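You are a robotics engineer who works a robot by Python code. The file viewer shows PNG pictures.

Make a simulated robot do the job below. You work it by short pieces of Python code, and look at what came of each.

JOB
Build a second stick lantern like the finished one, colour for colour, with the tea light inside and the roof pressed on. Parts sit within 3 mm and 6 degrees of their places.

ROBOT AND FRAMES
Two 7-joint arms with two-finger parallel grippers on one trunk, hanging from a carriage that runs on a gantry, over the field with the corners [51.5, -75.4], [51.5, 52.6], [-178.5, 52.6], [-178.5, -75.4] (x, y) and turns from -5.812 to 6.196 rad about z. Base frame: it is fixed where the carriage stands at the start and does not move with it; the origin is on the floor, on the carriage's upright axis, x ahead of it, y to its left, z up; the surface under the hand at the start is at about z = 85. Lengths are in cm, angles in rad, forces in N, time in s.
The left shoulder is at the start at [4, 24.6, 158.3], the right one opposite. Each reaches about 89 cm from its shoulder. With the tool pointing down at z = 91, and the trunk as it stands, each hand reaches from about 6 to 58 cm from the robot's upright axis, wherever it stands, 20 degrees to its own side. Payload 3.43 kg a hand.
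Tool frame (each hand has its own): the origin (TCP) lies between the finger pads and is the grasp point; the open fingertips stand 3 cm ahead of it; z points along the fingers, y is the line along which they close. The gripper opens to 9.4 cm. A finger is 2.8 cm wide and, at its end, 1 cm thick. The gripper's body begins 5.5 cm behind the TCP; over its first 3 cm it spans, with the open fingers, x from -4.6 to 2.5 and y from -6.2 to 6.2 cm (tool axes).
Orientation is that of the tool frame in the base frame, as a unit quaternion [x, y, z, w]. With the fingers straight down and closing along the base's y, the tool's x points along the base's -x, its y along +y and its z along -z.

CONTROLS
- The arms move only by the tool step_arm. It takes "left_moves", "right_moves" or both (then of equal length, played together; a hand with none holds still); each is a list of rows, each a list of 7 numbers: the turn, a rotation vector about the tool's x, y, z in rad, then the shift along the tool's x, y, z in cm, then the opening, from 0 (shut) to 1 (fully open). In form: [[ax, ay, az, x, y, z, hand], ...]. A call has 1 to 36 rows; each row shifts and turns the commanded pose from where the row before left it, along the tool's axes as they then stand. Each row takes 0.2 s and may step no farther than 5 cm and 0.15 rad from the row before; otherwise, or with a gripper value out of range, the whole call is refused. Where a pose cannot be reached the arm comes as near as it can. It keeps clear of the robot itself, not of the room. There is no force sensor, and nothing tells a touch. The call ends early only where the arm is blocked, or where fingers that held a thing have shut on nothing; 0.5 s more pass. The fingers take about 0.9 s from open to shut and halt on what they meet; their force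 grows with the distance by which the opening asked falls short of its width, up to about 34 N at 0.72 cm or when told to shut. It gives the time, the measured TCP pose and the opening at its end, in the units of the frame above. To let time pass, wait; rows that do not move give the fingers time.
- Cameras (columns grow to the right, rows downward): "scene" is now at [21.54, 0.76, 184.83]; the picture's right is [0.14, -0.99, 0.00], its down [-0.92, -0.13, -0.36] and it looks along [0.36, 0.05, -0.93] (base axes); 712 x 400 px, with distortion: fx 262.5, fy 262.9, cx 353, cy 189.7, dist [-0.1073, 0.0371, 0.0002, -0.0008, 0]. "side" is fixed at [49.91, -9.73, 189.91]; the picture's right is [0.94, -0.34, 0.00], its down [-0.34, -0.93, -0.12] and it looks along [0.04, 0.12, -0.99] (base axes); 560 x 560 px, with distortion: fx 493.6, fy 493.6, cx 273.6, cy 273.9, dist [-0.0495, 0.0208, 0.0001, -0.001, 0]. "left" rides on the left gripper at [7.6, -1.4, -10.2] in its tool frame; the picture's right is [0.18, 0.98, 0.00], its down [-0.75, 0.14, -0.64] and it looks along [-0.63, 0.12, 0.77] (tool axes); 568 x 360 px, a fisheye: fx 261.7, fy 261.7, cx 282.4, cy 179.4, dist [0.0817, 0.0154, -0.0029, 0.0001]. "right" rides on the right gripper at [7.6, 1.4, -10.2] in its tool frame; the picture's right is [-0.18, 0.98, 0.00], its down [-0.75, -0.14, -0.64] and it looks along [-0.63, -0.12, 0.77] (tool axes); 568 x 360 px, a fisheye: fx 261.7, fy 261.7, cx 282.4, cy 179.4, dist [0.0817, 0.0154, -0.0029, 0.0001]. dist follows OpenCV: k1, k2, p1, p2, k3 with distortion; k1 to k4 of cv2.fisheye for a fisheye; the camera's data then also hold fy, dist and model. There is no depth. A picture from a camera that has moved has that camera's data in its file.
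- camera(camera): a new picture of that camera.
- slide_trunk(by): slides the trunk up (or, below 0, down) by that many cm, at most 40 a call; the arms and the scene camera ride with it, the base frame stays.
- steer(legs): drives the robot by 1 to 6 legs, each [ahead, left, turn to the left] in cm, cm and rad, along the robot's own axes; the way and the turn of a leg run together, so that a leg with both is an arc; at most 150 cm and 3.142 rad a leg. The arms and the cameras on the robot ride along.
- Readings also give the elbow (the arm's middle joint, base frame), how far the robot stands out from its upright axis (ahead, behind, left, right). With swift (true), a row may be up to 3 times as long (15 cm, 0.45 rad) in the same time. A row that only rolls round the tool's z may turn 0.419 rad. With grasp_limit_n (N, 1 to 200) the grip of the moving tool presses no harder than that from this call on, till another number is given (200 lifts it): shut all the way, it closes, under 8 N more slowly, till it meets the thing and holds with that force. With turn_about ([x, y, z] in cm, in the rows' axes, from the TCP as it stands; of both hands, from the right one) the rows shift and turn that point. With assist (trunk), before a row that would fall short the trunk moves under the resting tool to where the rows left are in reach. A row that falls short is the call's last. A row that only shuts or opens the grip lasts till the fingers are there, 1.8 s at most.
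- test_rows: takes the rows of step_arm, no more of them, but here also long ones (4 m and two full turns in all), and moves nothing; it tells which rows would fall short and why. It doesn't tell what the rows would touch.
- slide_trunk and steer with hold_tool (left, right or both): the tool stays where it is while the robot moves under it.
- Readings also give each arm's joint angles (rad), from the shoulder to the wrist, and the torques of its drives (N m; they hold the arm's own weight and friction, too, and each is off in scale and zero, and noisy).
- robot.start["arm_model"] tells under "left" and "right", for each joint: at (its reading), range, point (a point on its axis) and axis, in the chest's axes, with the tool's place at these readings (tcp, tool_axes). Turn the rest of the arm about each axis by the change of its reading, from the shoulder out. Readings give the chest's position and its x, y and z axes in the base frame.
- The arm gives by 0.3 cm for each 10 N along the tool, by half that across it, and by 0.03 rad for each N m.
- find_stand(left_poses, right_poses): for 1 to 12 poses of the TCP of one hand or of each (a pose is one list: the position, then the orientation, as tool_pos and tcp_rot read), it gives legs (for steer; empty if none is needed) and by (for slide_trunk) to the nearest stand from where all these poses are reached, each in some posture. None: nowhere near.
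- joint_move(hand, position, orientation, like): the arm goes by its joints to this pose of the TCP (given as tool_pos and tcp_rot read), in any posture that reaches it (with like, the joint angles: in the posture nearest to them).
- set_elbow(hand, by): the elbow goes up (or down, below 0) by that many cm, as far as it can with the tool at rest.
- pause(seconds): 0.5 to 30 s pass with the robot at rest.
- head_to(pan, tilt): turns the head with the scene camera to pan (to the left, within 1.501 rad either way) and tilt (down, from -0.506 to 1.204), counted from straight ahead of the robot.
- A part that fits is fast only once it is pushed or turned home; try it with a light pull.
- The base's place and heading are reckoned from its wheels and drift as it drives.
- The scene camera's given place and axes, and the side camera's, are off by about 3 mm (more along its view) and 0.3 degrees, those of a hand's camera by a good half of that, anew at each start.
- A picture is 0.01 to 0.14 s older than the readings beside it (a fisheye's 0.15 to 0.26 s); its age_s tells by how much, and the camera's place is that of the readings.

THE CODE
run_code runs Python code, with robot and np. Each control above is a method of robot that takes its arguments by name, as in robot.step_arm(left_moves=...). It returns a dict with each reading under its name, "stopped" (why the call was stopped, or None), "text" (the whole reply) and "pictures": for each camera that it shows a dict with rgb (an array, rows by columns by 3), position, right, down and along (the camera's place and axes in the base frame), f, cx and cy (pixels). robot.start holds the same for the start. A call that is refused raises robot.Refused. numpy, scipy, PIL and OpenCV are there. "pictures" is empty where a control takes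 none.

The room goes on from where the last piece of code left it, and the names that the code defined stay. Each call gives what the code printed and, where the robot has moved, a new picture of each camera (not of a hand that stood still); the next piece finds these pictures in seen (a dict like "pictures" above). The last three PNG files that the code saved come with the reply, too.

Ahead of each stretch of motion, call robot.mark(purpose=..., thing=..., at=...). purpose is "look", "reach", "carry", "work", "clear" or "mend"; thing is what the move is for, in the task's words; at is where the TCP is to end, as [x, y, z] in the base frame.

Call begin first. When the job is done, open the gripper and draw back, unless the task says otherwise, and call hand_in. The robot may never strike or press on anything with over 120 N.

Request:
begin()

```text
The code runs in /workdir/runs/start0.
time: 0.0
left_tool_pos: [38.23, 31.86, 108.01]
left_tcp_rot: [0.0, 1.0, 0.0, 0.0]
left_finger_gap: 9.39
left_joint angles: [-0.12, -0.023, 0.202, 1.857, 0.016, -1.733, -0.22]
left_joint torques: [6.06, 1.25, -0.42, 12.37, 0.03, -0.1, -0.06]
left_elbow: [3.09, 24.33, 124.39]
right_tool_pos: [50.35, -11.0, 112.4]
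right_tcp_rot: [0.001, 1.0, 0.0, -0.001]
right_finger_gap: 9.42
right_joint angles: [0.271, -0.082, -0.269, 1.506, -0.026, -1.789, 0.305]
right_joint torques: [16.91, -2.09, 0.31, 9.35, -0.13, 0.19, 0.15]
right_elbow: [15.77, -21.08, 126.67]
trunk travel left (down, up): [-73.6, 4.5]
robot x, y, heading: [-0.17, -0.01, 0.002]
stands out: [55.2, 9.4, 38.2, 30.8]
chest position: [0.08, 0.07, 158.31]
chest axes: [[1.0, 0.0, 0.0], [0.0, 1.0, 0.0], [0.0, 0.0, 1.0]]
head pan, tilt: [0.136, 1.201]
at 0 s; pictures: scene, right, left, side
```

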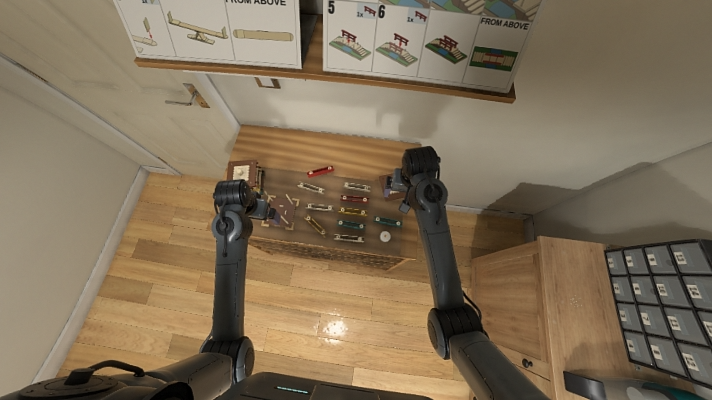

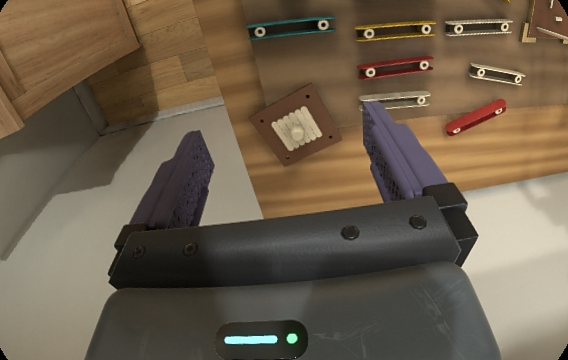

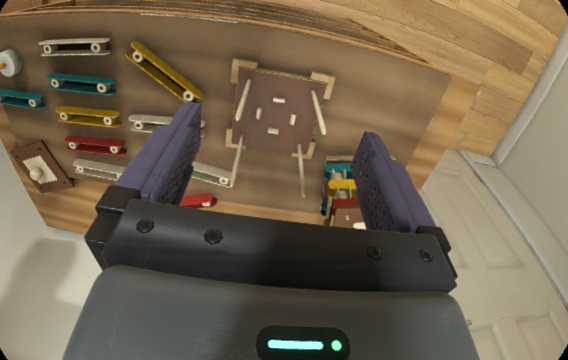

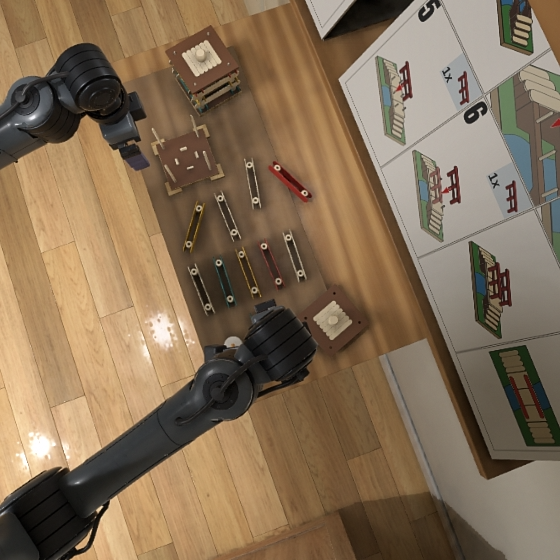

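```python
import cv2, json, os
from PIL import Image
print(robot.start.keys())
print(robot.start['text'] if 'text' in robot.start else '')
for k,v in robot.start['pictures'].items():
    print(k, {a:(b if a!='rgb' else b.shape) for a,b in v.items()})
print(robot.start['arm_model'])
P0=robot.start['pictures']
def crop(p,box,s,name):
    im=p['rgb'] if isinstance(p,dict) else p
    x0,y0,x1,y1=box
    c=cv2.resize(im[y0:y1,x0:x1],None,fx=s,fy=s,interpolation=cv2.INTER_CUBIC)
    Image.fromarray(c).save(name)
crop(P0['side'],(130,10,330,210),5,'a.png')
crop(P0['side'],(160,150,380,370),5,'b.png')
crop(P0['scene'],(210,130,440,270),5,'c.png')
print([m for m in dir(robot) if not m.startswith('_')])
```

```text
dict_keys(['stopped', 'text', 'time', 'left_tool_pos', 'left_tcp_rot', 'left_finger_gap', 'left_joint angles', 'left_joint torques', 'left_elbow', 'right_tool_pos', 'right_tcp_rot', 'right_finger_gap', 'right_joint angles', 'right_joint torques', 'right_elbow', 'trunk travel left (down, up)', 'robot x, y, heading', 'stands out', 'chest position', 'chest axes', 'head pan, tilt', 'pictures', 'arm_model'])
time: 0.0
left_tool_pos: [38.23, 31.86, 108.01]
left_tcp_rot: [0.0, 1.0, 0.0, 0.0]
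left_finger_gap: 9.39
left_joint angles: [-0.12, -0.023, 0.202, 1.857, 0.016, -1.733, -0.22]
left_joint torques: [6.06, 1.25, -0.42, 12.37, 0.03, -0.1, -0.06]
left_elbow: [3.09, 24.33, 124.39]
right_tool_pos: [50.35, -11.0, 112.4]
right_tcp_rot: [0.001, 1.0, 0.0, -0.001]
right_finger_gap: 9.42
right_joint angles: [0.271, -0.082, -0.269, 1.506, -0.026, -1.789, 0.305]
right_joint torques: [16.91, -2.09, 0.31, 9.35, -0.13, 0.19, 0.15]
right_elbow: [15.77, -21.08, 126.67]
trunk travel left (down, up): [-73.6, 4.5]
robot x, y, heading: [-0.17, -0.01, 0.002]
stands out: [55.2, 9.4, 38.2, 30.8]
chest position: [0.08, 0.07, 158.31]
chest axes: [[1.0, 0.0, 0.0], [0.0, 1.0, 0.0], [0.0, 0.0, 1.0]]
head pan, tilt: [0.136, 1.201]
scene {'position': array([ 21.54,   0.76, 184.83]), 'right': array([ 0.1351, -0.9908,  0.    ]), 'down': array([-0.9235, -0.126 , -0.3624]), 'along': array([ 0.359,  0.049, -0.932]), 'f': 262.5, 'cx': 353.0, 'cy': 189.7, 'fy': 262.9, 'dist': array([-0.1073,  0.0371,  0.0002, -0.0008,  0.    ]), 'model': 'radial', 'age_s': 0.02, 'rgb': (400, 712, 3)}
right {'position': array([ 42.72,  -9.44, 122.59]), 'right': array([ 0.1849,  0.9827, -0.0017]), 'down': array([ 0.7532, -0.1407,  0.6425]), 'along': array([ 0.6313, -0.12  , -0.7663]), 'f': 261.7, 'cx': 282.4, 'cy': 179.4, 'fy': 261.7, 'dist': array([ 0.0817,  0.0154, -0.0029,  0.0001]), 'model': 'fisheye', 'age_s': 0.251, 'rgb': (360, 568, 3)}
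left {'position': array([ 30.65,  30.49, 118.48]), 'right': array([-0.1838,  0.983 ,  0.    ]), 'down': array([0.7537, 0.1409, 0.6419]), 'along': array([ 0.631 ,  0.118 , -0.7668]), 'f': 261.7, 'cx': 282.4, 'cy': 179.4, 'fy': 261.7, 'dist': array([ 0.0817,  0.0154, -0.0029,  0.0001]), 'model': 'fisheye', 'age_s': 0.194, 'rgb': (360, 568, 3)}
side {'position': array([ 49.91,  -9.73, 189.91]), 'right': array([ 0.9389, -0.3442,  0.    ]), 'down': array([-0.3415, -0.9316, -0.1249]), 'along': array([ 0.043 ,  0.1172, -0.9922]), 'f': 493.6, 'cx': 273.6, 'cy': 273.9, 'fy': 493.6, 'dist': array([-0.0495,  0.0208,  0.0001, -0.001 ,  0.    ]), 'model': 'radial', 'age_s': 0.018, 'rgb': (560, 560, 3)}
{'left': {'at': [-0.1206, -0.02234, 0.20333, 1.85651, 0.01606, -1.73398, -0.22044], 'range': [[-1.15192, 2.96706], [-0.40143, 2.56563], [-2.56563, 2.56563], [0.03491, 2.51327], [-1.46608, 1.46608], [-2.00713, 2.00713], [-3.00197, 3.00197]], 'point': [[4.0, 17.32, 0.0], [4.0, 24.62, 0.0], [2.78, 24.39, -10.09], [2.96, 24.49, -34.01], [30.81, 30.26, -32.49], [38.33, 31.95, -31.22], [38.33, 31.95, -36.72]], 'axis': [[0.0, -1.0, 0.0], [0.9927, 0.0, -0.1203], [0.1203, 0.0223, 0.9925], [0.2031, -0.9792, -0.0026], [-0.1585, -0.0355, 0.9867], [0.2186, -0.9758, 0.0], [0.0, 0.0, 1.0]], 'slides': [False, False, False, False, False, False, False], 'tcp': [38.33, 31.95, -50.22], 'tool_axes': [[-1.0, 0.0001, 0.0], [0.0001, 1.0, 0.0], [0.0, 0.0, -1.0]]}, 'right': {'at': [0.27053, -0.08238, -0.26826, 1.5057, -0.02583, -1.78826, 0.30543], 'range': [[-1.15192, 2.96706], [-0.40143, 2.56563], [-2.56563, 2.56563], [0.03491, 2.51327], [-1.46608, 1.46608], [-2.00713, 2.00713], [-3.00197, 3.00197]], 'point': [[4.0, -17.32, 0.0], [4.0, -24.62, 0.0], [6.71, -23.78, -9.76], [15.91, -21.01, -31.66], [43.13, -13.19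, -28.61], [50.4, -10.9, -26.93], [50.4, -10.9, -32.43]], 'axis': [[0.0, -1.0, 0.0], [-0.9636, 0.0, -0.2673], [0.2664, 0.0822, -0.9603], [0.2766, -0.961, -0.0056], [0.2058, 0.0649, -0.9764], [0.3007, -0.9537, 0.0], [0.0, 0.0, -1.0]], 'slides': [False, False, False, False, False, False, False], 'tcp': [50.4, -10.9, -45.93], 'tool_axes': [[-1.0, -0.0001, 0.0], [-0.0001, 1.0, 0.0], [0.0, 0.0, -1.0]]}}
['Refused', 'start']
at 0 s; pictures: a.png, b.png, c.png
```

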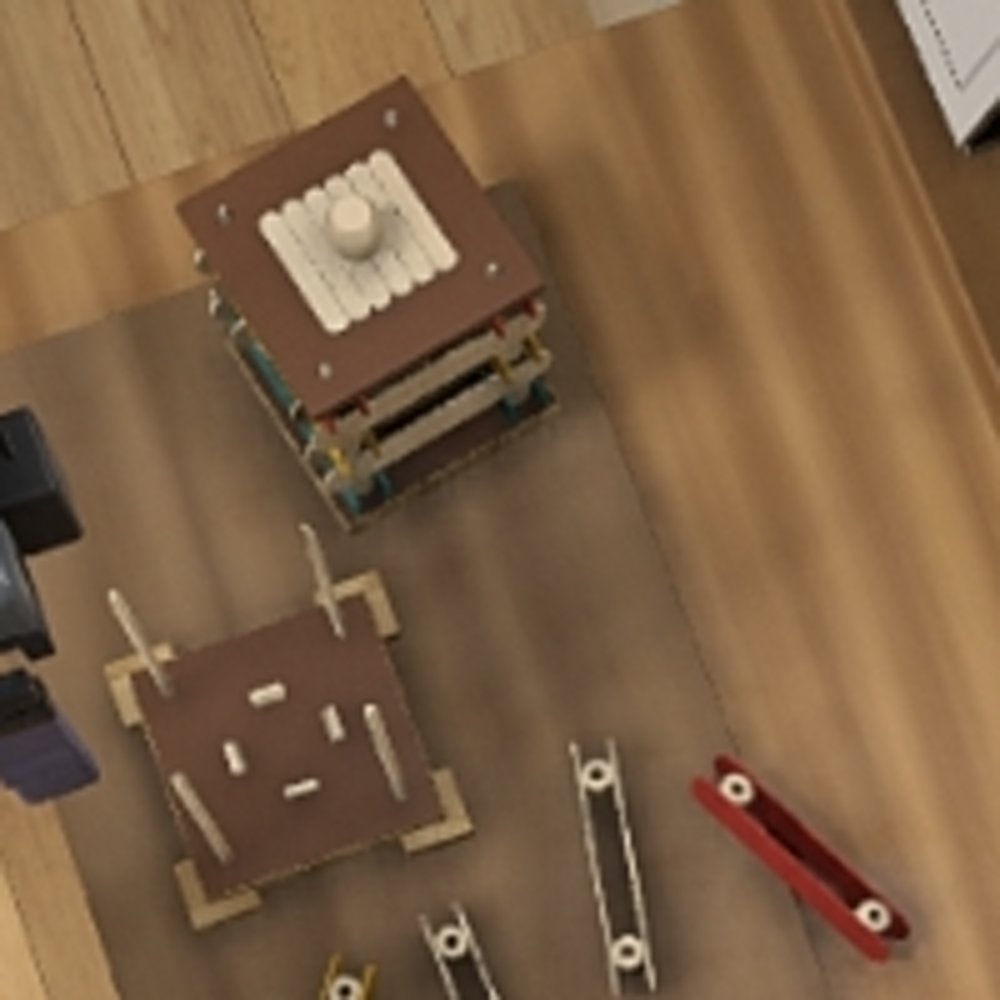

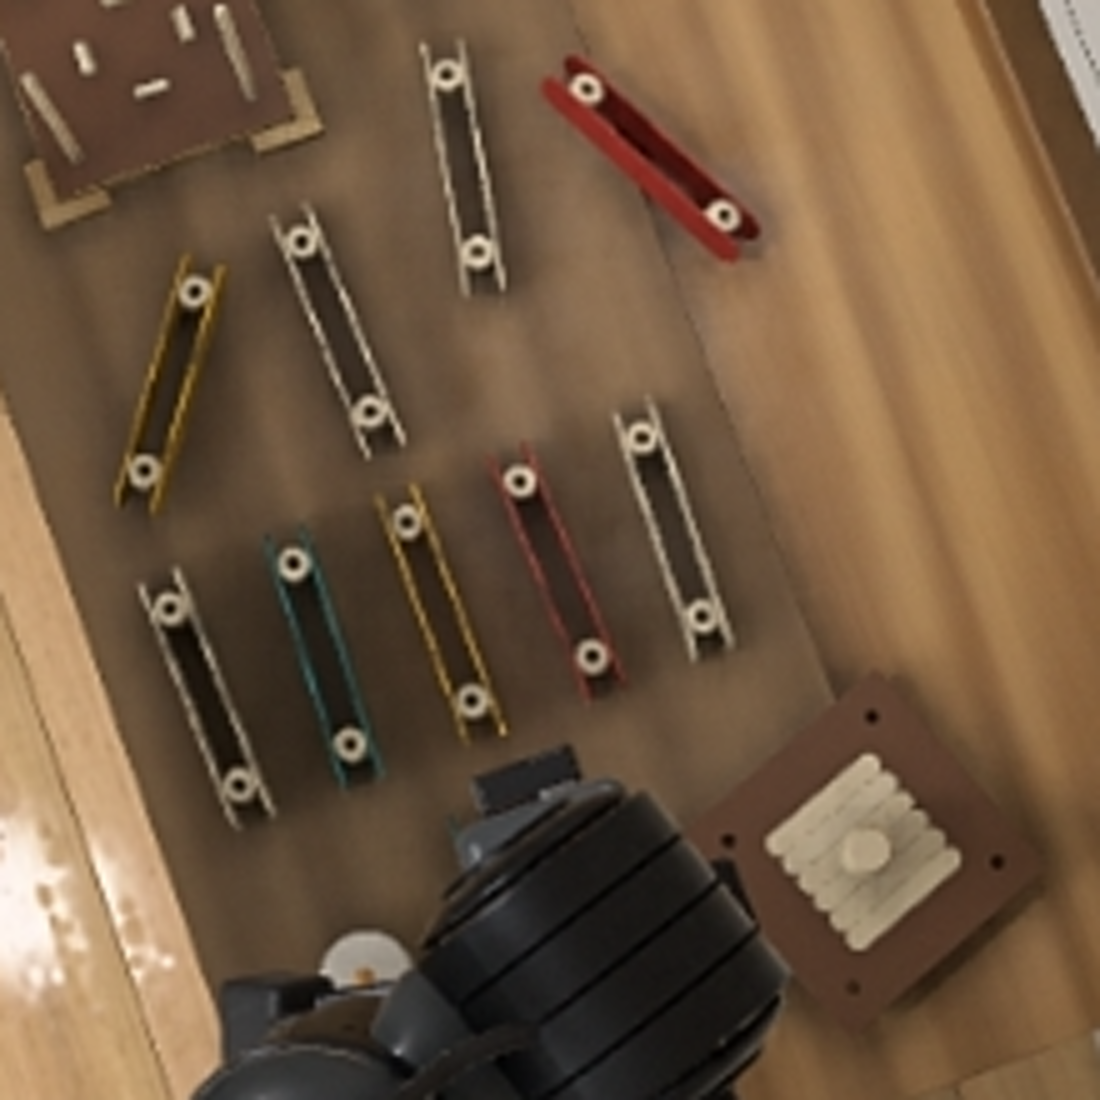

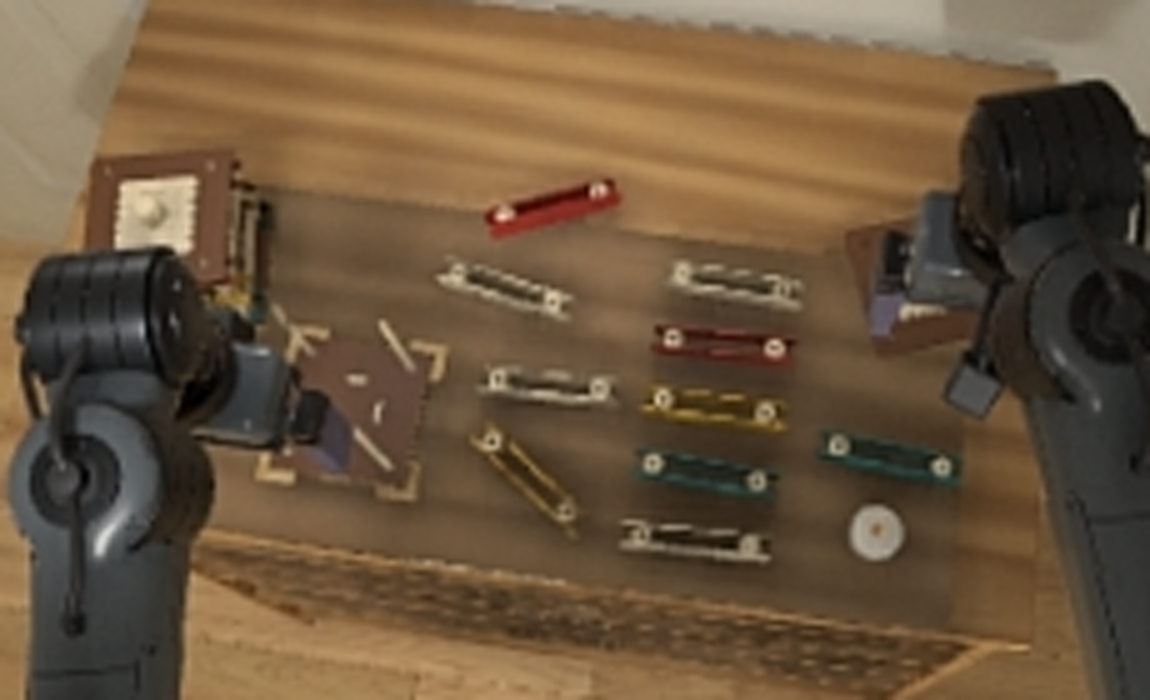

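```python
crop(P0['left'],(200,40,420,240),5,'a.png')
crop(P0['right'],(230,0,568,180),4,'b.png')
crop(P0['side'],(160,20,250,120),10,'c.png')
```

```text
at 0 s; pictures: a.png, b.png, c.png
```

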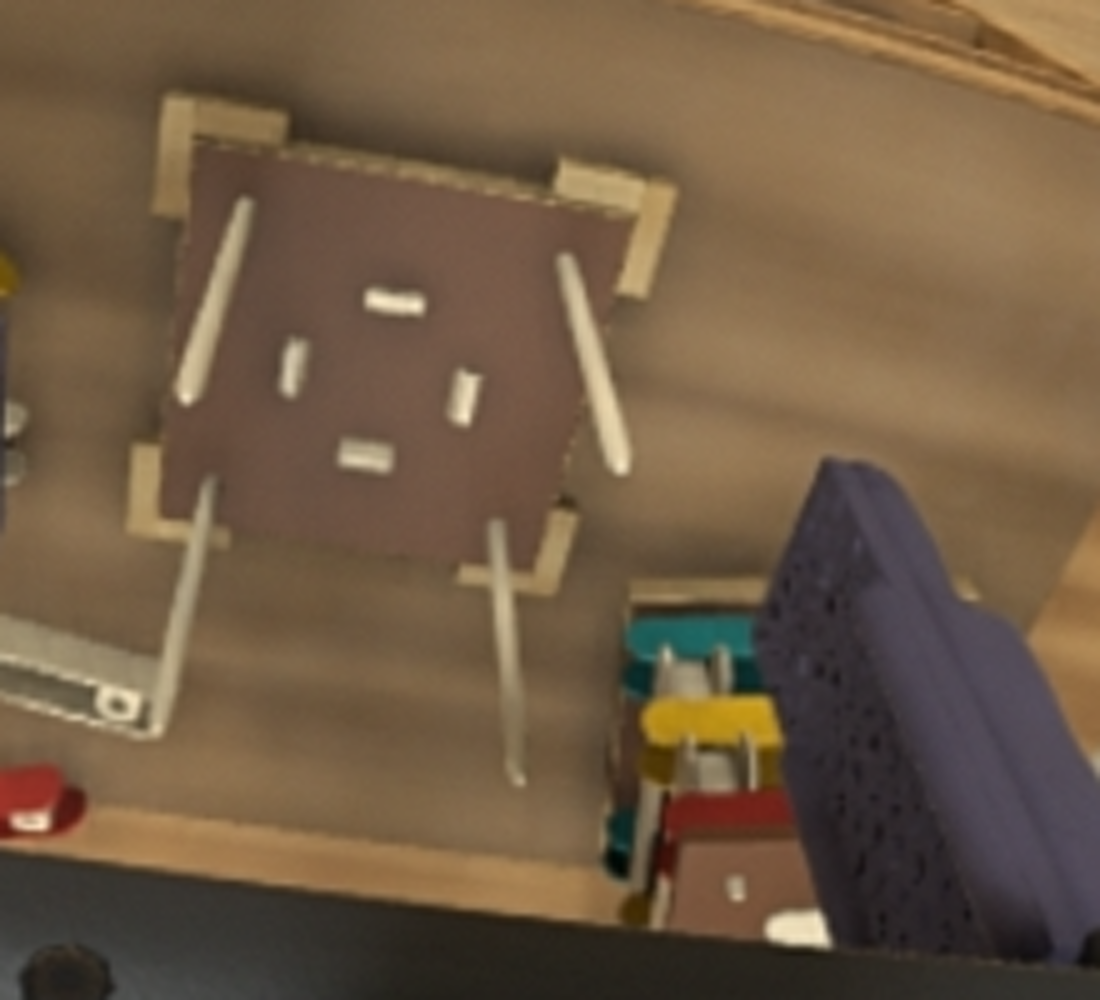

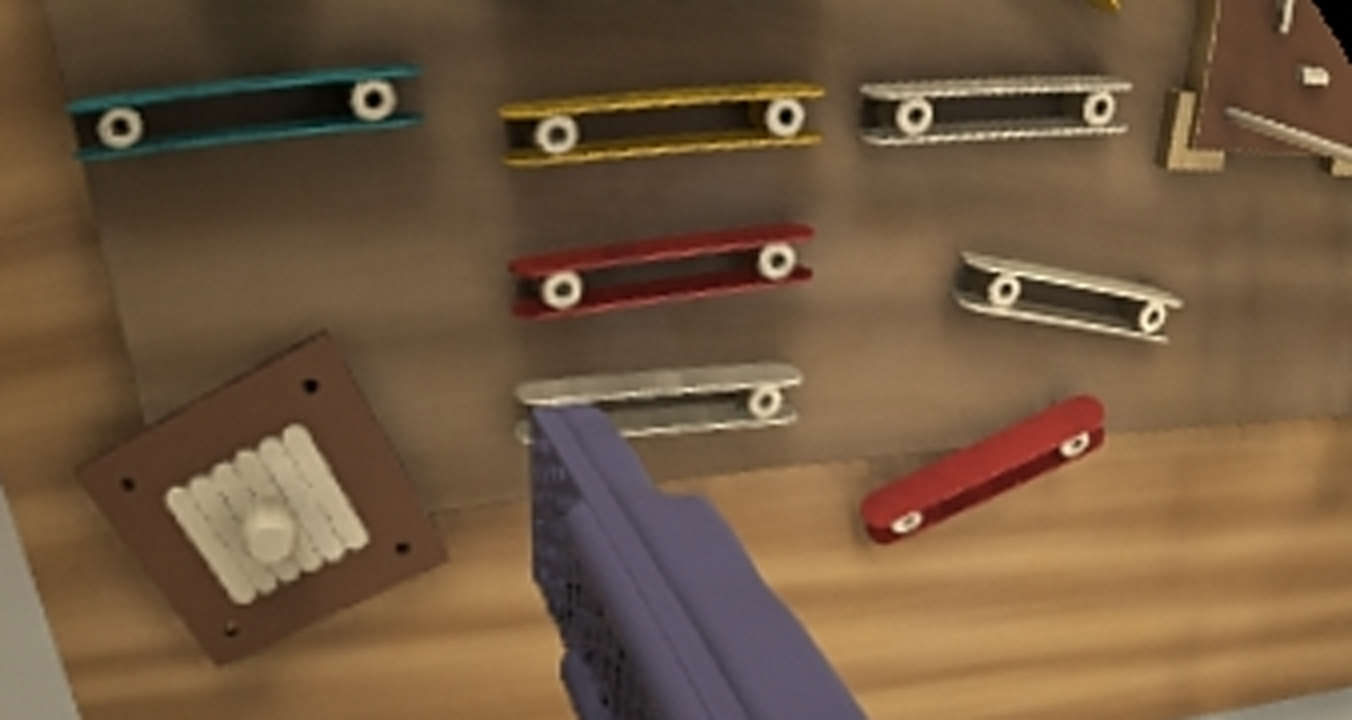

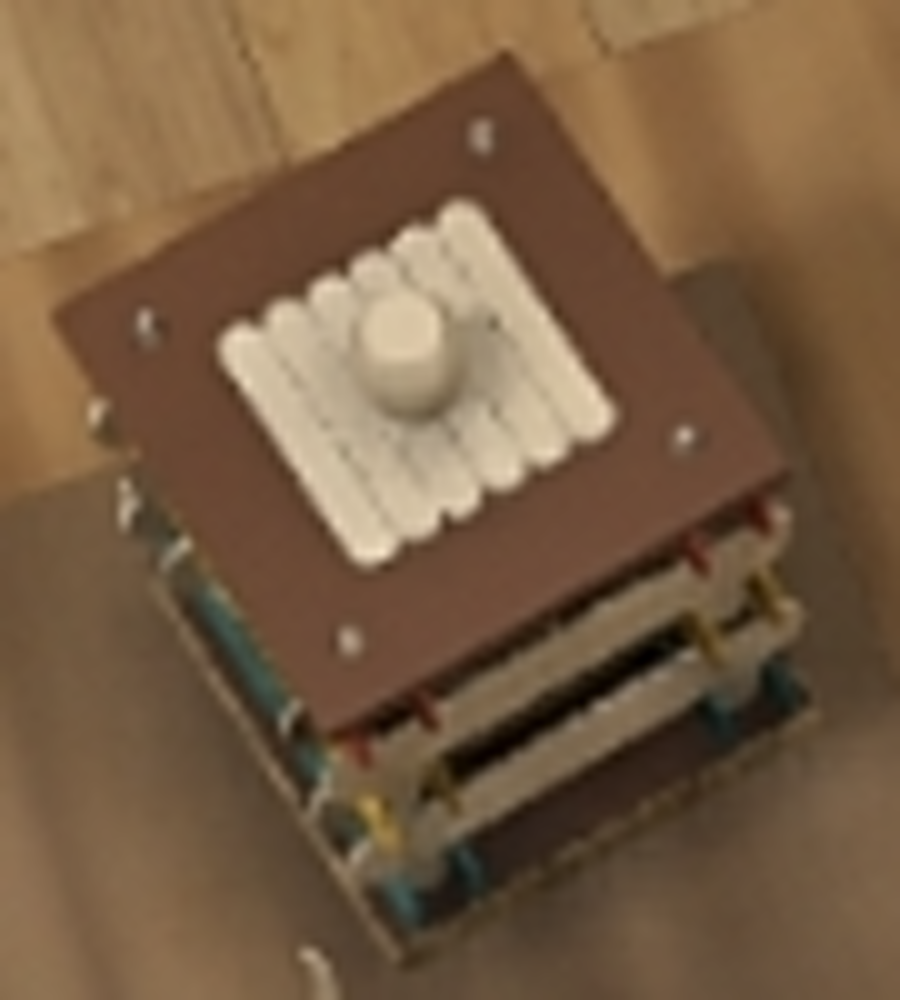

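```python
from scipy.spatial.transform import Rotation as Rot
from scipy.optimize import least_squares
def camR(p):
    R=np.array([p['right'],p['down'],p['along']],float).T
    u,s,vt=np.linalg.svd(R); return u@vt
def proj_c(p,Xc):
    Xc=np.atleast_2d(Xc); d=p['dist']
    if p['model']=='fisheye':
        r=np.hypot(Xc[:,0],Xc[:,1])+1e-12; th=np.arctan2(r,Xc[:,2])
        td=th*(1+d[0]*th**2+d[1]*th**4+d[2]*th**6+d[3]*th**8)
        x=Xc[:,0]/r*td; y=Xc[:,1]/r*td
    else:
        a=Xc[:,0]/Xc[:,2]; b=Xc[:,1]/Xc[:,2]; r2=a*a+b*b
        k=1+d[0]*r2+d[1]*r2**2+d[4]*r2**3
        x=a*k+2*d[2]*a*b+d[3]*(r2+2*a*a); y=b*k+d[2]*(r2+2*b*b)+2*d[3]*a*b
    return np.c_[p['f']*x+p['cx'],p['fy']*y+p['cy']]
def proj(p,X):
    X=np.atleast_2d(np.array(X,float))
    return proj_c(p,(X-p['position'])@camR(p))
def ray_c(p,uv):
    uv=np.atleast_2d(np.array(uv,float)).reshape(-1,1,2)
    K=np.array([[p['f'],0,p['cx']],[0,p['fy'],p['cy']],[0,0,1.]])
    if p['model']=='fisheye': n=cv2.fisheye.undistortPoints(uv,K,np.array(p['dist'],float))
    else: n=cv2.undistortPointsIter(uv,K,np.array(p['dist'],float),None,None,(3,100,1e-9)) if hasattr(cv2,'undistortPointsIter') else cv2.undistortPoints(uv,K,np.array(p['dist'],float))
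    n=n.reshape(-1,2); v=np.c_[n,np.ones(len(n))]
    return v/np.linalg.norm(v,axis=1)[:,None]
def ray(p,uv): return ray_c(p,uv)@camR(p).T
def onz(p,uv,z):
    d=ray(p,uv); t=(z-p['position'][2])/d[:,2]
    return p['position']+d*t[:,None]
def tri(obs):
    A=np.zeros((3,3)); b=np.zeros(3)
    for p,uv in obs:
        d=ray(p,uv)[0]; M=np.eye(3)-np.outer(d,d); A+=M; b+=M@p['position']
    X=np.linalg.solve(A,b)
    r=least_squares(lambda X:np.concatenate([proj(p,X)[0]-uv for p,uv in obs]),X)
    return r.x, r.fun
def uc(pt,box,s):  # crop px -> image px
    return np.array([box[0]+(pt[0]+.5)/s-.5, box[1]+(pt[1]+.5)/s-.5])
np.set_printoptions(precision=2,suppress=True,linewidth=160)
S,L,Rr,C=P0['side'],P0['left'],P0['right'],P0['scene']
bs=(130,10);bl=(200,40)
tips={'nr':((180,778),(186,398)),'nl':((115,595),(622,468)),'fr':((371,709),(157,728)),'fl':((306,528),(517,779))}
feet={'nr':((228,858),(245,203)),'nl':((166,692),(565,258)),'fr':((402,797),(210,482)),'fl':((341,634),(496,523))}
for k,(a,b) in tips.items(): print('tip',k,*tri([(S,uc(a,bs,5)),(L,uc(b,bl,5))]))
for k,(a,b) in feet.items(): print('foot',k,*tri([(S,uc(a,bs,5)),(L,uc(b,bl,5))]))
bs2=(160,150);br=(230,0);bc=(210,130)
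rr={'y2a':((407,521),(785,116),(663,398)),'y2b':((472,700),(556,133),(764,411)),'r1a':((520,482),(777,260),(672,338)),'r1b':((592,656),(562,289),(775,348)),
'w2a':((301,241),(1099,107),(498,378)),'w2b':((369,411),(913,116),(599,387)),'w3a':((446,74),(1152,317),(457,272)),'w3b':((478,252),(1003,290),(553,299))}
for k,(a,b,c) in rr.items(): print(k,*tri([(S,uc(a,bs2,5)),(Rr,uc(b,br,4)),(C,uc(c,bc,5))]))
```

```text
tip nr [41.6  28.44 97.8 ] [ 0.18 -0.51 -0.16 -0.19]
tip nl [41.51 36.34 97.94] [-0.   -0.16 -0.06 -0.05]
tip fr [49.44 28.45 97.81] [ 0.03 -0.19 -0.08 -0.07]
tip fl [49.43 36.29 97.88] [0.03 0.29 0.14 0.1 ]
foot nr [41.43 28.39 87.77] [-0.02  0.04  0.02  0.02]
foot nl [41.28 36.21 88.13] [-0.03  0.18  0.07  0.08]
foot fr [49.33 28.35 87.84] [ 0.01 -0.02 -0.01 -0.01]
foot fl [49.26 36.27 87.78] [ 0.   -0.07 -0.04 -0.03]
y2a [49.63  8.64 87.33] [ 1.32  0.1   0.65 -0.02  0.42  2.26]
y2b [49.58  0.56 87.52] [1.09 0.19 0.81 0.09 0.97 2.38]
r1a [54.66  8.59 87.41] [ 1.22 -0.03  0.64 -0.09  0.64  2.02]
r1b [54.88  0.53 87.64] [1.03 0.38 0.77 0.04 0.52 1.93]
w2a [49.5  21.7  87.27] [ 1.44 -0.17  0.55 -0.12  0.25  2.21]
w2b [49.8  13.67 87.24] [ 1.7  -0.07  0.7  -0.2   0.47  2.43]
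w3a [57.88 26.6  87.24] [ 1.55 -0.32  0.69 -0.31  0.59  2.09]
w3b [56.46 18.6  87.27] [ 1.53 -0.04  0.69 -0.06  0.24  2.47]
at 0 s; pictures: none, as the robot has not moved
```

```python
crop(P0['left'],(0,20,240,220),5,'a.png')
crop(P0['right'],(340,10,460,120),9,'b.png')
crop(P0['right'],(240,70,360,180),9,'c.png')
```

```text
at 0 s; pictures: a.png, b.png, c.png
```

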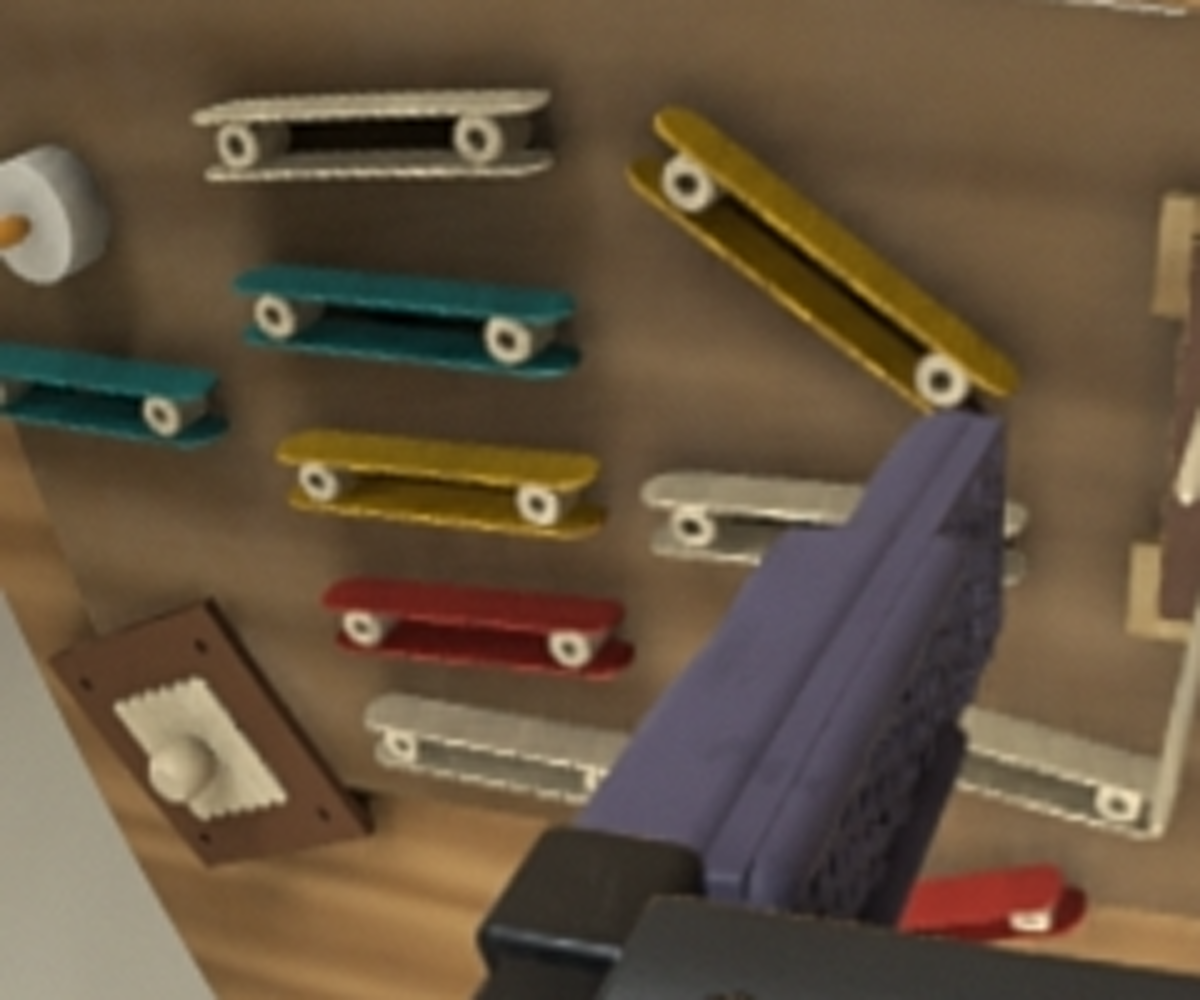

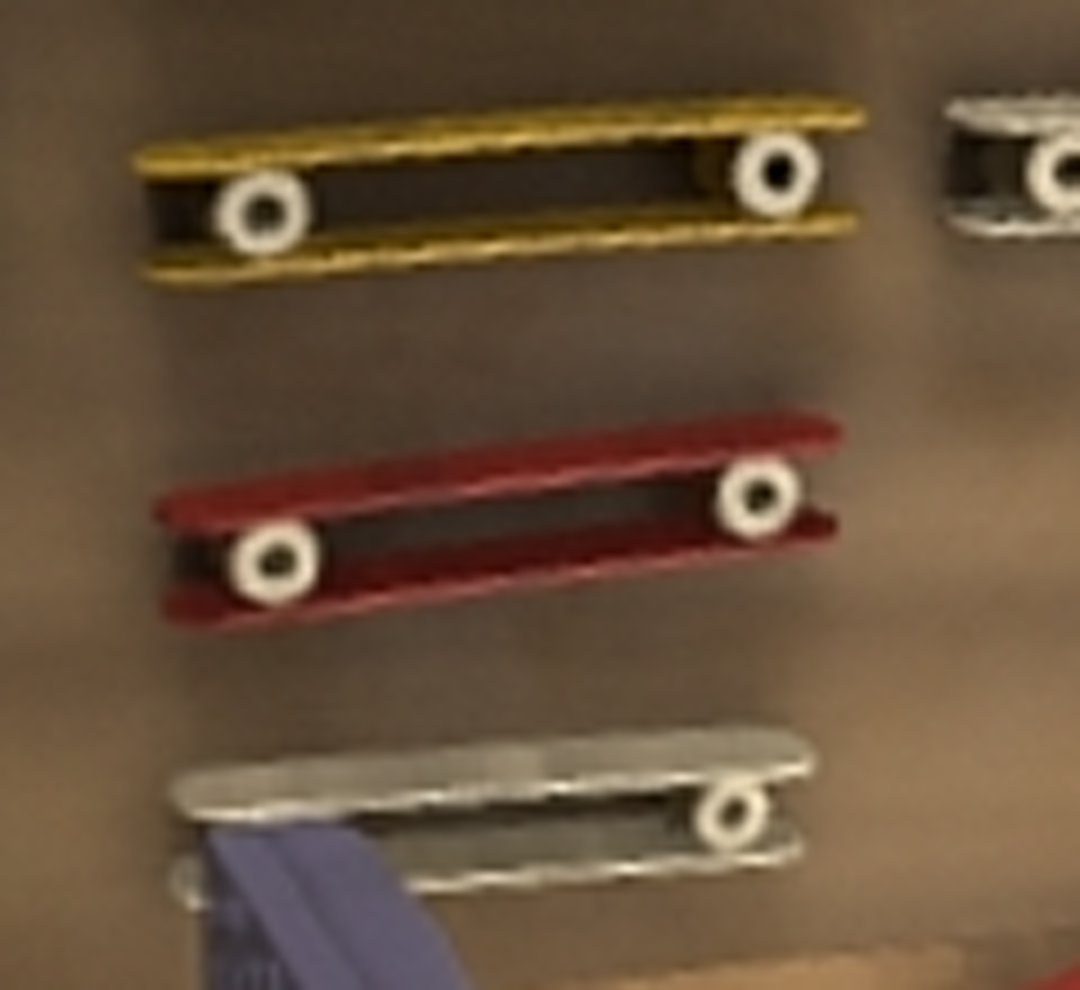

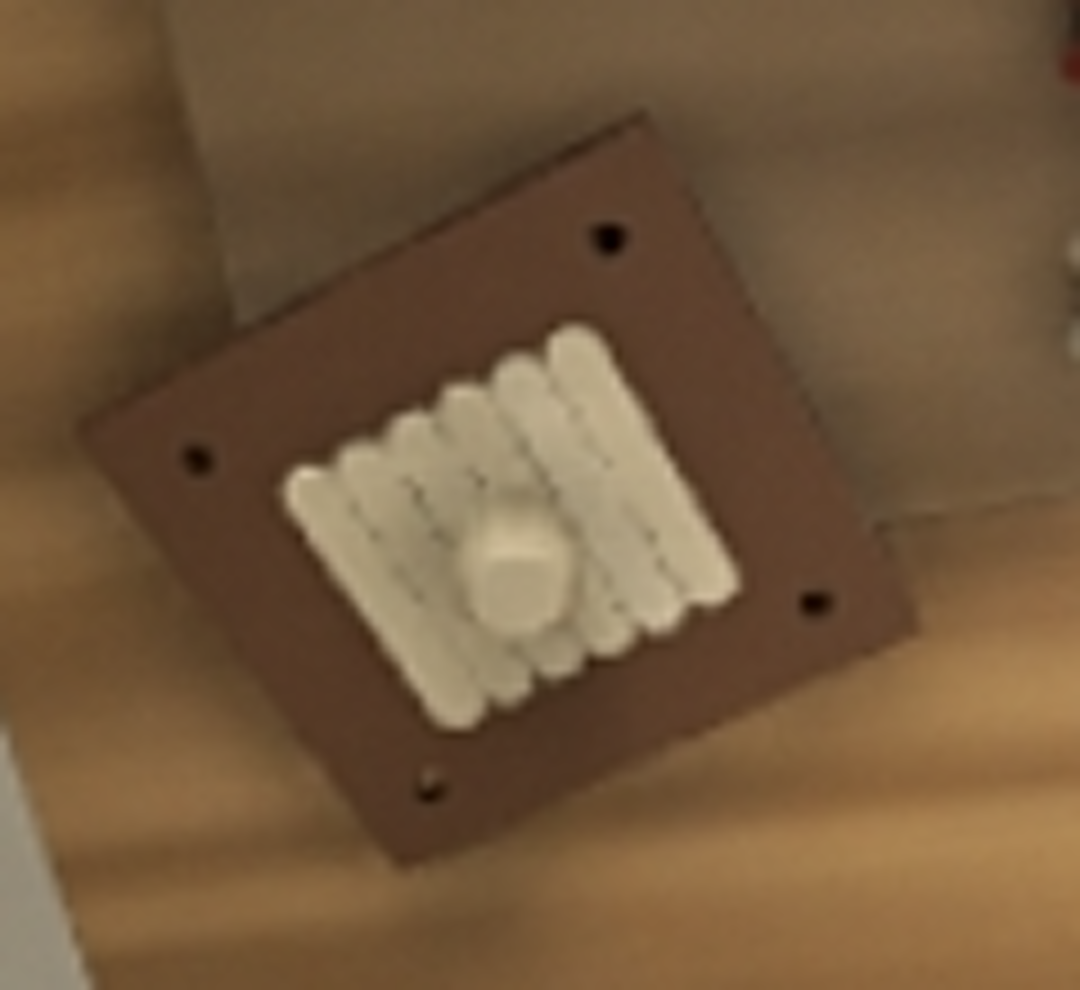

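```python
from scipy.ndimage import map_coordinates, gaussian_filter, spline_filter
from scipy.optimize import minimize
def white(p):
    if '_w' not in p:
        im=p['rgb'].astype(float); p['_w']=spline_filter(gaussian_filter(im[...,2]*0.6+im[...,1]*0.4,0.4),3)
    return p['_w']
def samp(im,uv): return map_coordinates(im,[uv[:,1],uv[:,0]],order=3,prefilter=False,mode='nearest')
ang=np.linspace(0,2*np.pi,36,endpoint=False)
def ringfit(p,X,search=4,e1=(1,0,0),e2=(0,1,0),rr=0.56,ro=0.92,ri=0.17,wo=0.6):
    im=white(p); X=np.array(X,float); c=proj(p,X)[0]
    circ=np.outer(np.cos(ang),e1)+np.outer(np.sin(ang),e2)
    a=proj(p,X+rr*circ)-c; b=proj(p,X+ro*circ)-c; h=proj(p,X+ri*circ)-c
    def sc(u): return -(samp(im,a+u).mean()-wo*samp(im,b+u).mean()-(1-wo)*samp(im,h+u).mean())
    g=[(sc(c+np.array([i,j])),i,j) for i in np.arange(-search,search+.1,1.) for j in np.arange(-search,search+.1,1.)]
    s,i,j=min(g); u0=c+[i,j]
    r=minimize(sc,u0,method='Nelder-Mead',options=dict(xatol=.01,fatol=.01,initial_simplex=[u0,u0+[.5,0],u0+[0,.5]]))
    return r.x,-r.fun
side_px={'Y1':((195,291),(144,470)),'W2':((301,241),(369,411)),'W3':((446,74),(478,252)),'R2':((586,89),(723,214)),
'W1':((170,608),(239,786)),'T1':((294,564),(350,744)),'Y2':((407,521),(472,700)),'R1':((520,482),(592,656)),'W4':((641,437),(702,615))}
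rails={k:np.array([onz(S,uc(q,bs2,5),87.3)[0] for q in v]) for k,v in side_px.items()}
rails['T2']=np.array([onz(Rr,uc(q,br,4),87.3)[0] for q in [(373,99),(120,127)]])
obs=[]
for k,v in rails.items():
    for i in range(2):
        line=f'{k}{i} {v[i]}'
        for cn,p in P0.items():
            c=proj(p,v[i])[0]; h,w=p['rgb'].shape[:2]
            if 6<c[0]<w-6 and 6<c[1]<h-6:
                u,s=ringfit(p,v[i]); line+=f' | {cn} {u-c} {s:.0f}'
                obs.append((k,i,cn,u,s))
        print(line)
```

```text
Y10 [44.22 21.26 87.3 ] | scene [-0.06 -2.74] 49 | left [-3.76  3.26] 100 | side [-0.1   0.05] 86
Y11 [39.67 14.66 87.3 ] | scene [ 0.14 -2.77] 27 | left [-4.23  3.51] 92 | side [0.02 0.06] 86
W20 [49.2  21.77 87.3 ] | scene [-0.01 -2.73] 41 | right [-1.2   2.21] 100 | left [ 3.61 -3.8 ] 22 | side [0.05 0.07] 87
W21 [49.45 13.77 87.3 ] | scene [-0.08 -2.85] 36 | right [-1.29  2.42] 105 | left [-3.68  3.45] 67 | side [0.15 0.06] 90
W30 [57.54 26.63 87.3 ] | scene [-0.2  -2.71] 25 | right [-1.3   1.87] 103 | left [-3.36  2.85] 73 | side [ 0.09 -0.01] 84
W31 [56.15 18.7  87.3 ] | scene [-0.03 -2.63] 36 | right [-1.19  1.88] 97 | left [3.56 2.44] 5 | side [-0.22 -0.13] 94
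R20 [62.99 23.91 87.3 ] | scene [-0.02 -3.32] 23 | right [-0.71  2.31] 58 | left [-3.98  3.16] 38 | side [ 0.06 -0.05] 92
R21 [66.58 16.67 87.3 ] | scene [-0.35 -1.67] 34 | right [-3.52 -0.97] 44 | left [-1.01 -1.59] 4 | side [0.09 0.25] 90
W10 [38.79  8.71 87.3 ] | scene [-0.22 -2.3 ] 29 | left [-3.88  3.76] 61 | side [-0.1   0.08] 77
W11 [39.06  0.66 87.3 ] | scene [-0.4  -2.33] 22 | left [-3.33  3.97] 55 | side [ 0.06 -0.28] 73
T10 [44.3   8.68 87.3 ] | scene [-0.36 -2.68] 44 | left [-3.22  3.35] 91 | side [-0.15 -0.18] 100
T11 [43.98  0.72 87.3 ] | scene [-0.22 -2.61] 36 | left [-3.39  3.69] 69 | side [-0.01 -0.01] 85
Y20 [49.38  8.76 87.3 ] | scene [-0.01 -2.81] 46 | right [-1.38  2.11] 117 | left [-3.5   3.06] 84 | side [-0.07  0.1 ] 72
Y21 [49.38  0.7  87.3 ] | scene [-0.36 -2.71] 39 | right [-1.04  2.06] 100 | left [-3.07  3.09] 67 | side [-0.11  0.07] 84
R10 [54.42  8.69 87.3 ] | scene [-0.19 -2.73] 50 | right [-1.11  1.96] 120 | left [-2.7   3.16] 80 | side [-0.14 -0.23] 99
R11 [54.72  0.71 87.3 ] | scene [-0.15 -2.6 ] 55 | right [-1.22  2.01] 123 | left [-2.82  3.04] 67 | side [-0.02  0.01] 92
W40 [59.89  8.75 87.3 ] | scene [-0.1  -2.82] 22 | right [-1.39  1.85] 81 | left [-2.52  3.1 ] 25 | side [0.05 0.07] 83
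W41 [59.65  0.75 87.3 ] | scene [-1.92 -4.03] 25 | right [-4.    0.59] 23 | left [-2.92  2.6 ] 48 | side [0.09 0.09] 81
T20 [47.79 -5.29 87.3 ] | scene [-0.69 -2.09] 46 | right [-0.06  0.11] 103 | left [-2.71  1.74] 69 | side [0.54 0.35] 14
T21 [ 47.27 -13.28  87.3 ] | scene [-0.71 -1.82] 39 | right [-0.08  0.13] 86 | side [3.65 0.04] 5
at 0 s; pictures: none, as the robot has not moved
```

```python
bad={('W2',0,'left'),('W3',1,'left'),('R2',1,'left'),('W4',0,'left'),('W4',1,'scene'),('W4',1,'right'),('T2',0,'side'),('T2',1,'side'),('R2',1,'right'),('R2',1,'scene')}
ob=[(f'{k}{i}',cn,u,0.25 if cn!='scene' else 0.3) for k,i,cn,u,s in obs if (k,i,cn) not in bad]
pts={f'{k}{i}':v[i].copy() for k,v in rails.items() for i in range(2)}
for nm,dd in (('tip',tips),('foot',feet)):
    for k,(a,b) in dd.items():
        pts[nm+k]=tri([(S,uc(a,bs,5)),(L,uc(b,bl,5))])[0]
        ob+= [(nm+k,'side',uc(a,bs,5),.6),(nm+k,'left',uc(b,bl,5),.6)]
hol={'h0':((872,716),(609,238),(324,816)),'h1':((997,862),(814,602),None),'h2':((853,988),(430,790),None),'h3':((728,841),(198,459),None)}
for k,(a,b,c) in hol.items(): print(k,onz(S,uc(a,bs2,5),86.5),onz(Rr,uc(b,(240,70),9),86.5))
print([onz(L,uc(q,(0,20),5),86.5) for q in [(202,646),(86,683),(205,837),(324,816)]])
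```

```text
h0 [[64.94 -5.65 86.5 ]] [[57.58 -8.63 86.5 ]]
h1 [[ 67.67 -13.17  86.5 ]] [[65.02 -5.93 86.5 ]]
h2 [[ 60.15 -15.96  86.5 ]] [[ 67.84 -13.38  86.5 ]]
h3 [[57.41 -8.47 86.5 ]] [[ 60.3  -16.06  86.5 ]]
[array([[57.93, -9.  , 86.5 ]]), array([[ 60.69, -16.63,  86.5 ]]), array([[ 68.28, -13.83,  86.5 ]]), array([[65.64, -6.25, 86.5 ]])]
at 0 s; pictures: none, as the robot has not moved
```

```python
hol={'h0':((728,841),(609,238),(202,646)),'h1':((872,716),(814,602),(324,816)),'h2':((997,862),(430,790),(205,837)),'h3':((853,988),(198,459),(86,683))}
for k,(a,b,c) in hol.items():
    pts[k]=onz(S,uc(a,bs2,5),86.5)[0]
    ob+=[(k,'side',uc(a,bs2,5),.4),(k,'right',uc(b,(240,70),9),.4),(k,'left',uc(c,(0,20),5),.5)]
def adj(p,d):
    q={k:v for k,v in p.items()}; R=camR(p)@Rot.from_rotvec(d[3:]).as_matrix()
    q['position']=p['position']+camR(p)@d[:3]; q['right'],q['down'],q['along']=R.T; return q
cams=['side','scene','left','right']; names=list(pts)
sig={'side':(.3,.3,.5,.005,.005,.005),'scene':(.3,.3,.5,.005,.005,.005),'left':(.18,.18,.25,.003,.003,.003),'right':(.18,.18,.25,.003,.003,.003)}
def unpack(x):
    return {c:adj(P0[c],x[6*i:6*i+6]) for i,c in enumerate(cams)},{n:x[26+3*i:29+3*i] for i,n in enumerate(names)}
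def res(x):
    cc,pp=unpack(x); r=[]
    for c in cams:
        oo=[o for o in ob if o[1]==c]
        r.append(((proj(cc[c],[pp[o[0]] for o in oo])-np.array([o[2] for o in oo]))/np.array([o[3] for o in oo])[:,None]).ravel())
    for i,c in enumerate(cams): r.append(x[6*i:6*i+6]/np.array(sig[c]))
    for k in rails: r.append([(pp[k+'0'][2]-x[24])/.03,(pp[k+'1'][2]-x[24])/.03,(np.linalg.norm(pp[k+'0']-pp[k+'1'])-x[25])/.02])
    return np.concatenate(r)
x0=np.r_[np.zeros(24),87.3,8,np.concatenate([pts[n] for n in names])]
r=least_squares(res,x0,loss='soft_l1',x_scale='jac')
CC,PP=unpack(r.x)
print(r.cost,len(r.fun),r.x[24:26])
for i,c in enumerate(cams): print(c,r.x[6*i:6*i+3],np.degrees(r.x[6*i+3:6*i+6]))
for n in names: print(n,PP[n])
BA0=r.x.copy()
cov=np.linalg.inv(r.jac.T@r.jac); print(np.sqrt(np.diag(cov))[:32])
```

```text
16.691485898055106 236 [87.62  8.  ]
side [ 0.15 -0.01  0.02] [-0.06  0.07  0.1 ]
scene [0.06 0.06 0.21] [-0.39  0.14 -0.1 ]
left [ 0.03 -0.1   0.04] [0.01 0.11 0.1 ]
right [ 0.02  0.09 -0.16] [-0.02 -0.05 -0.02]
Y10 [44.47 20.98 87.62]
Y11 [39.94 14.38 87.62]
W20 [49.48 21.46 87.62]
W21 [49.73 13.47 87.63]
W30 [57.78 26.28 87.62]
W31 [56.36 18.41 87.62]
R20 [63.26 23.53 87.66]
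R21 [66.76 16.33 87.62]
W10 [39.07  8.49 87.62]
W11 [39.37  0.5  87.62]
T10 [44.54  8.5  87.62]
T11 [44.25  0.51 87.63]
Y20 [49.6   8.49 87.62]
Y21 [49.59  0.5  87.62]
R10 [54.64  8.48 87.61]
R11 [54.93  0.49 87.62]
W40 [60.09  8.46 87.62]
W41 [59.83  0.47 87.62]
T20 [47.76 -5.31 87.62]
T21 [ 47.24 -13.29  87.62]
tipnr [41.8  28.47 97.2 ]
tipnl [41.76 36.57 97.23]
tipfr [49.72 28.48 97.31]
tipfl [49.74 36.45 97.35]
footnr [41.61 28.45 86.96]
footnl [41.51 36.46 87.15]
footfr [49.61 28.41 87.14]
footfl [49.57 36.47 87.01]
h0 [57.63 -8.64 86.51]
h1 [65.16 -5.89 86.48]
h2 [ 67.89 -13.39  86.55]
h3 [ 60.35 -16.12  86.54]
[0.3  0.25 0.33 0.   0.   0.   0.27 0.3  0.34 0.   0.   0.   0.16 0.17 0.19 0.   0.   0.   0.15 0.16 0.21 0.   0.   0.   0.28 0.04 0.19 0.15 0.29 0.18 0.14
 0.29]
at 0 s; pictures: none, as the robot has not moved
```

```python
crop(P0['scene'],(0,0,712,400),2,'a.png')
crop(P0['side'],(0,0,560,560),2.4,'b.png')
crop(P0['side'],(40,30,180,190),7,'c.png')
S,L,Rr,C=CC['side'],CC['left'],CC['right'],CC['scene']
```

```text
at 0 s; pictures: a.png, b.png, c.png
```

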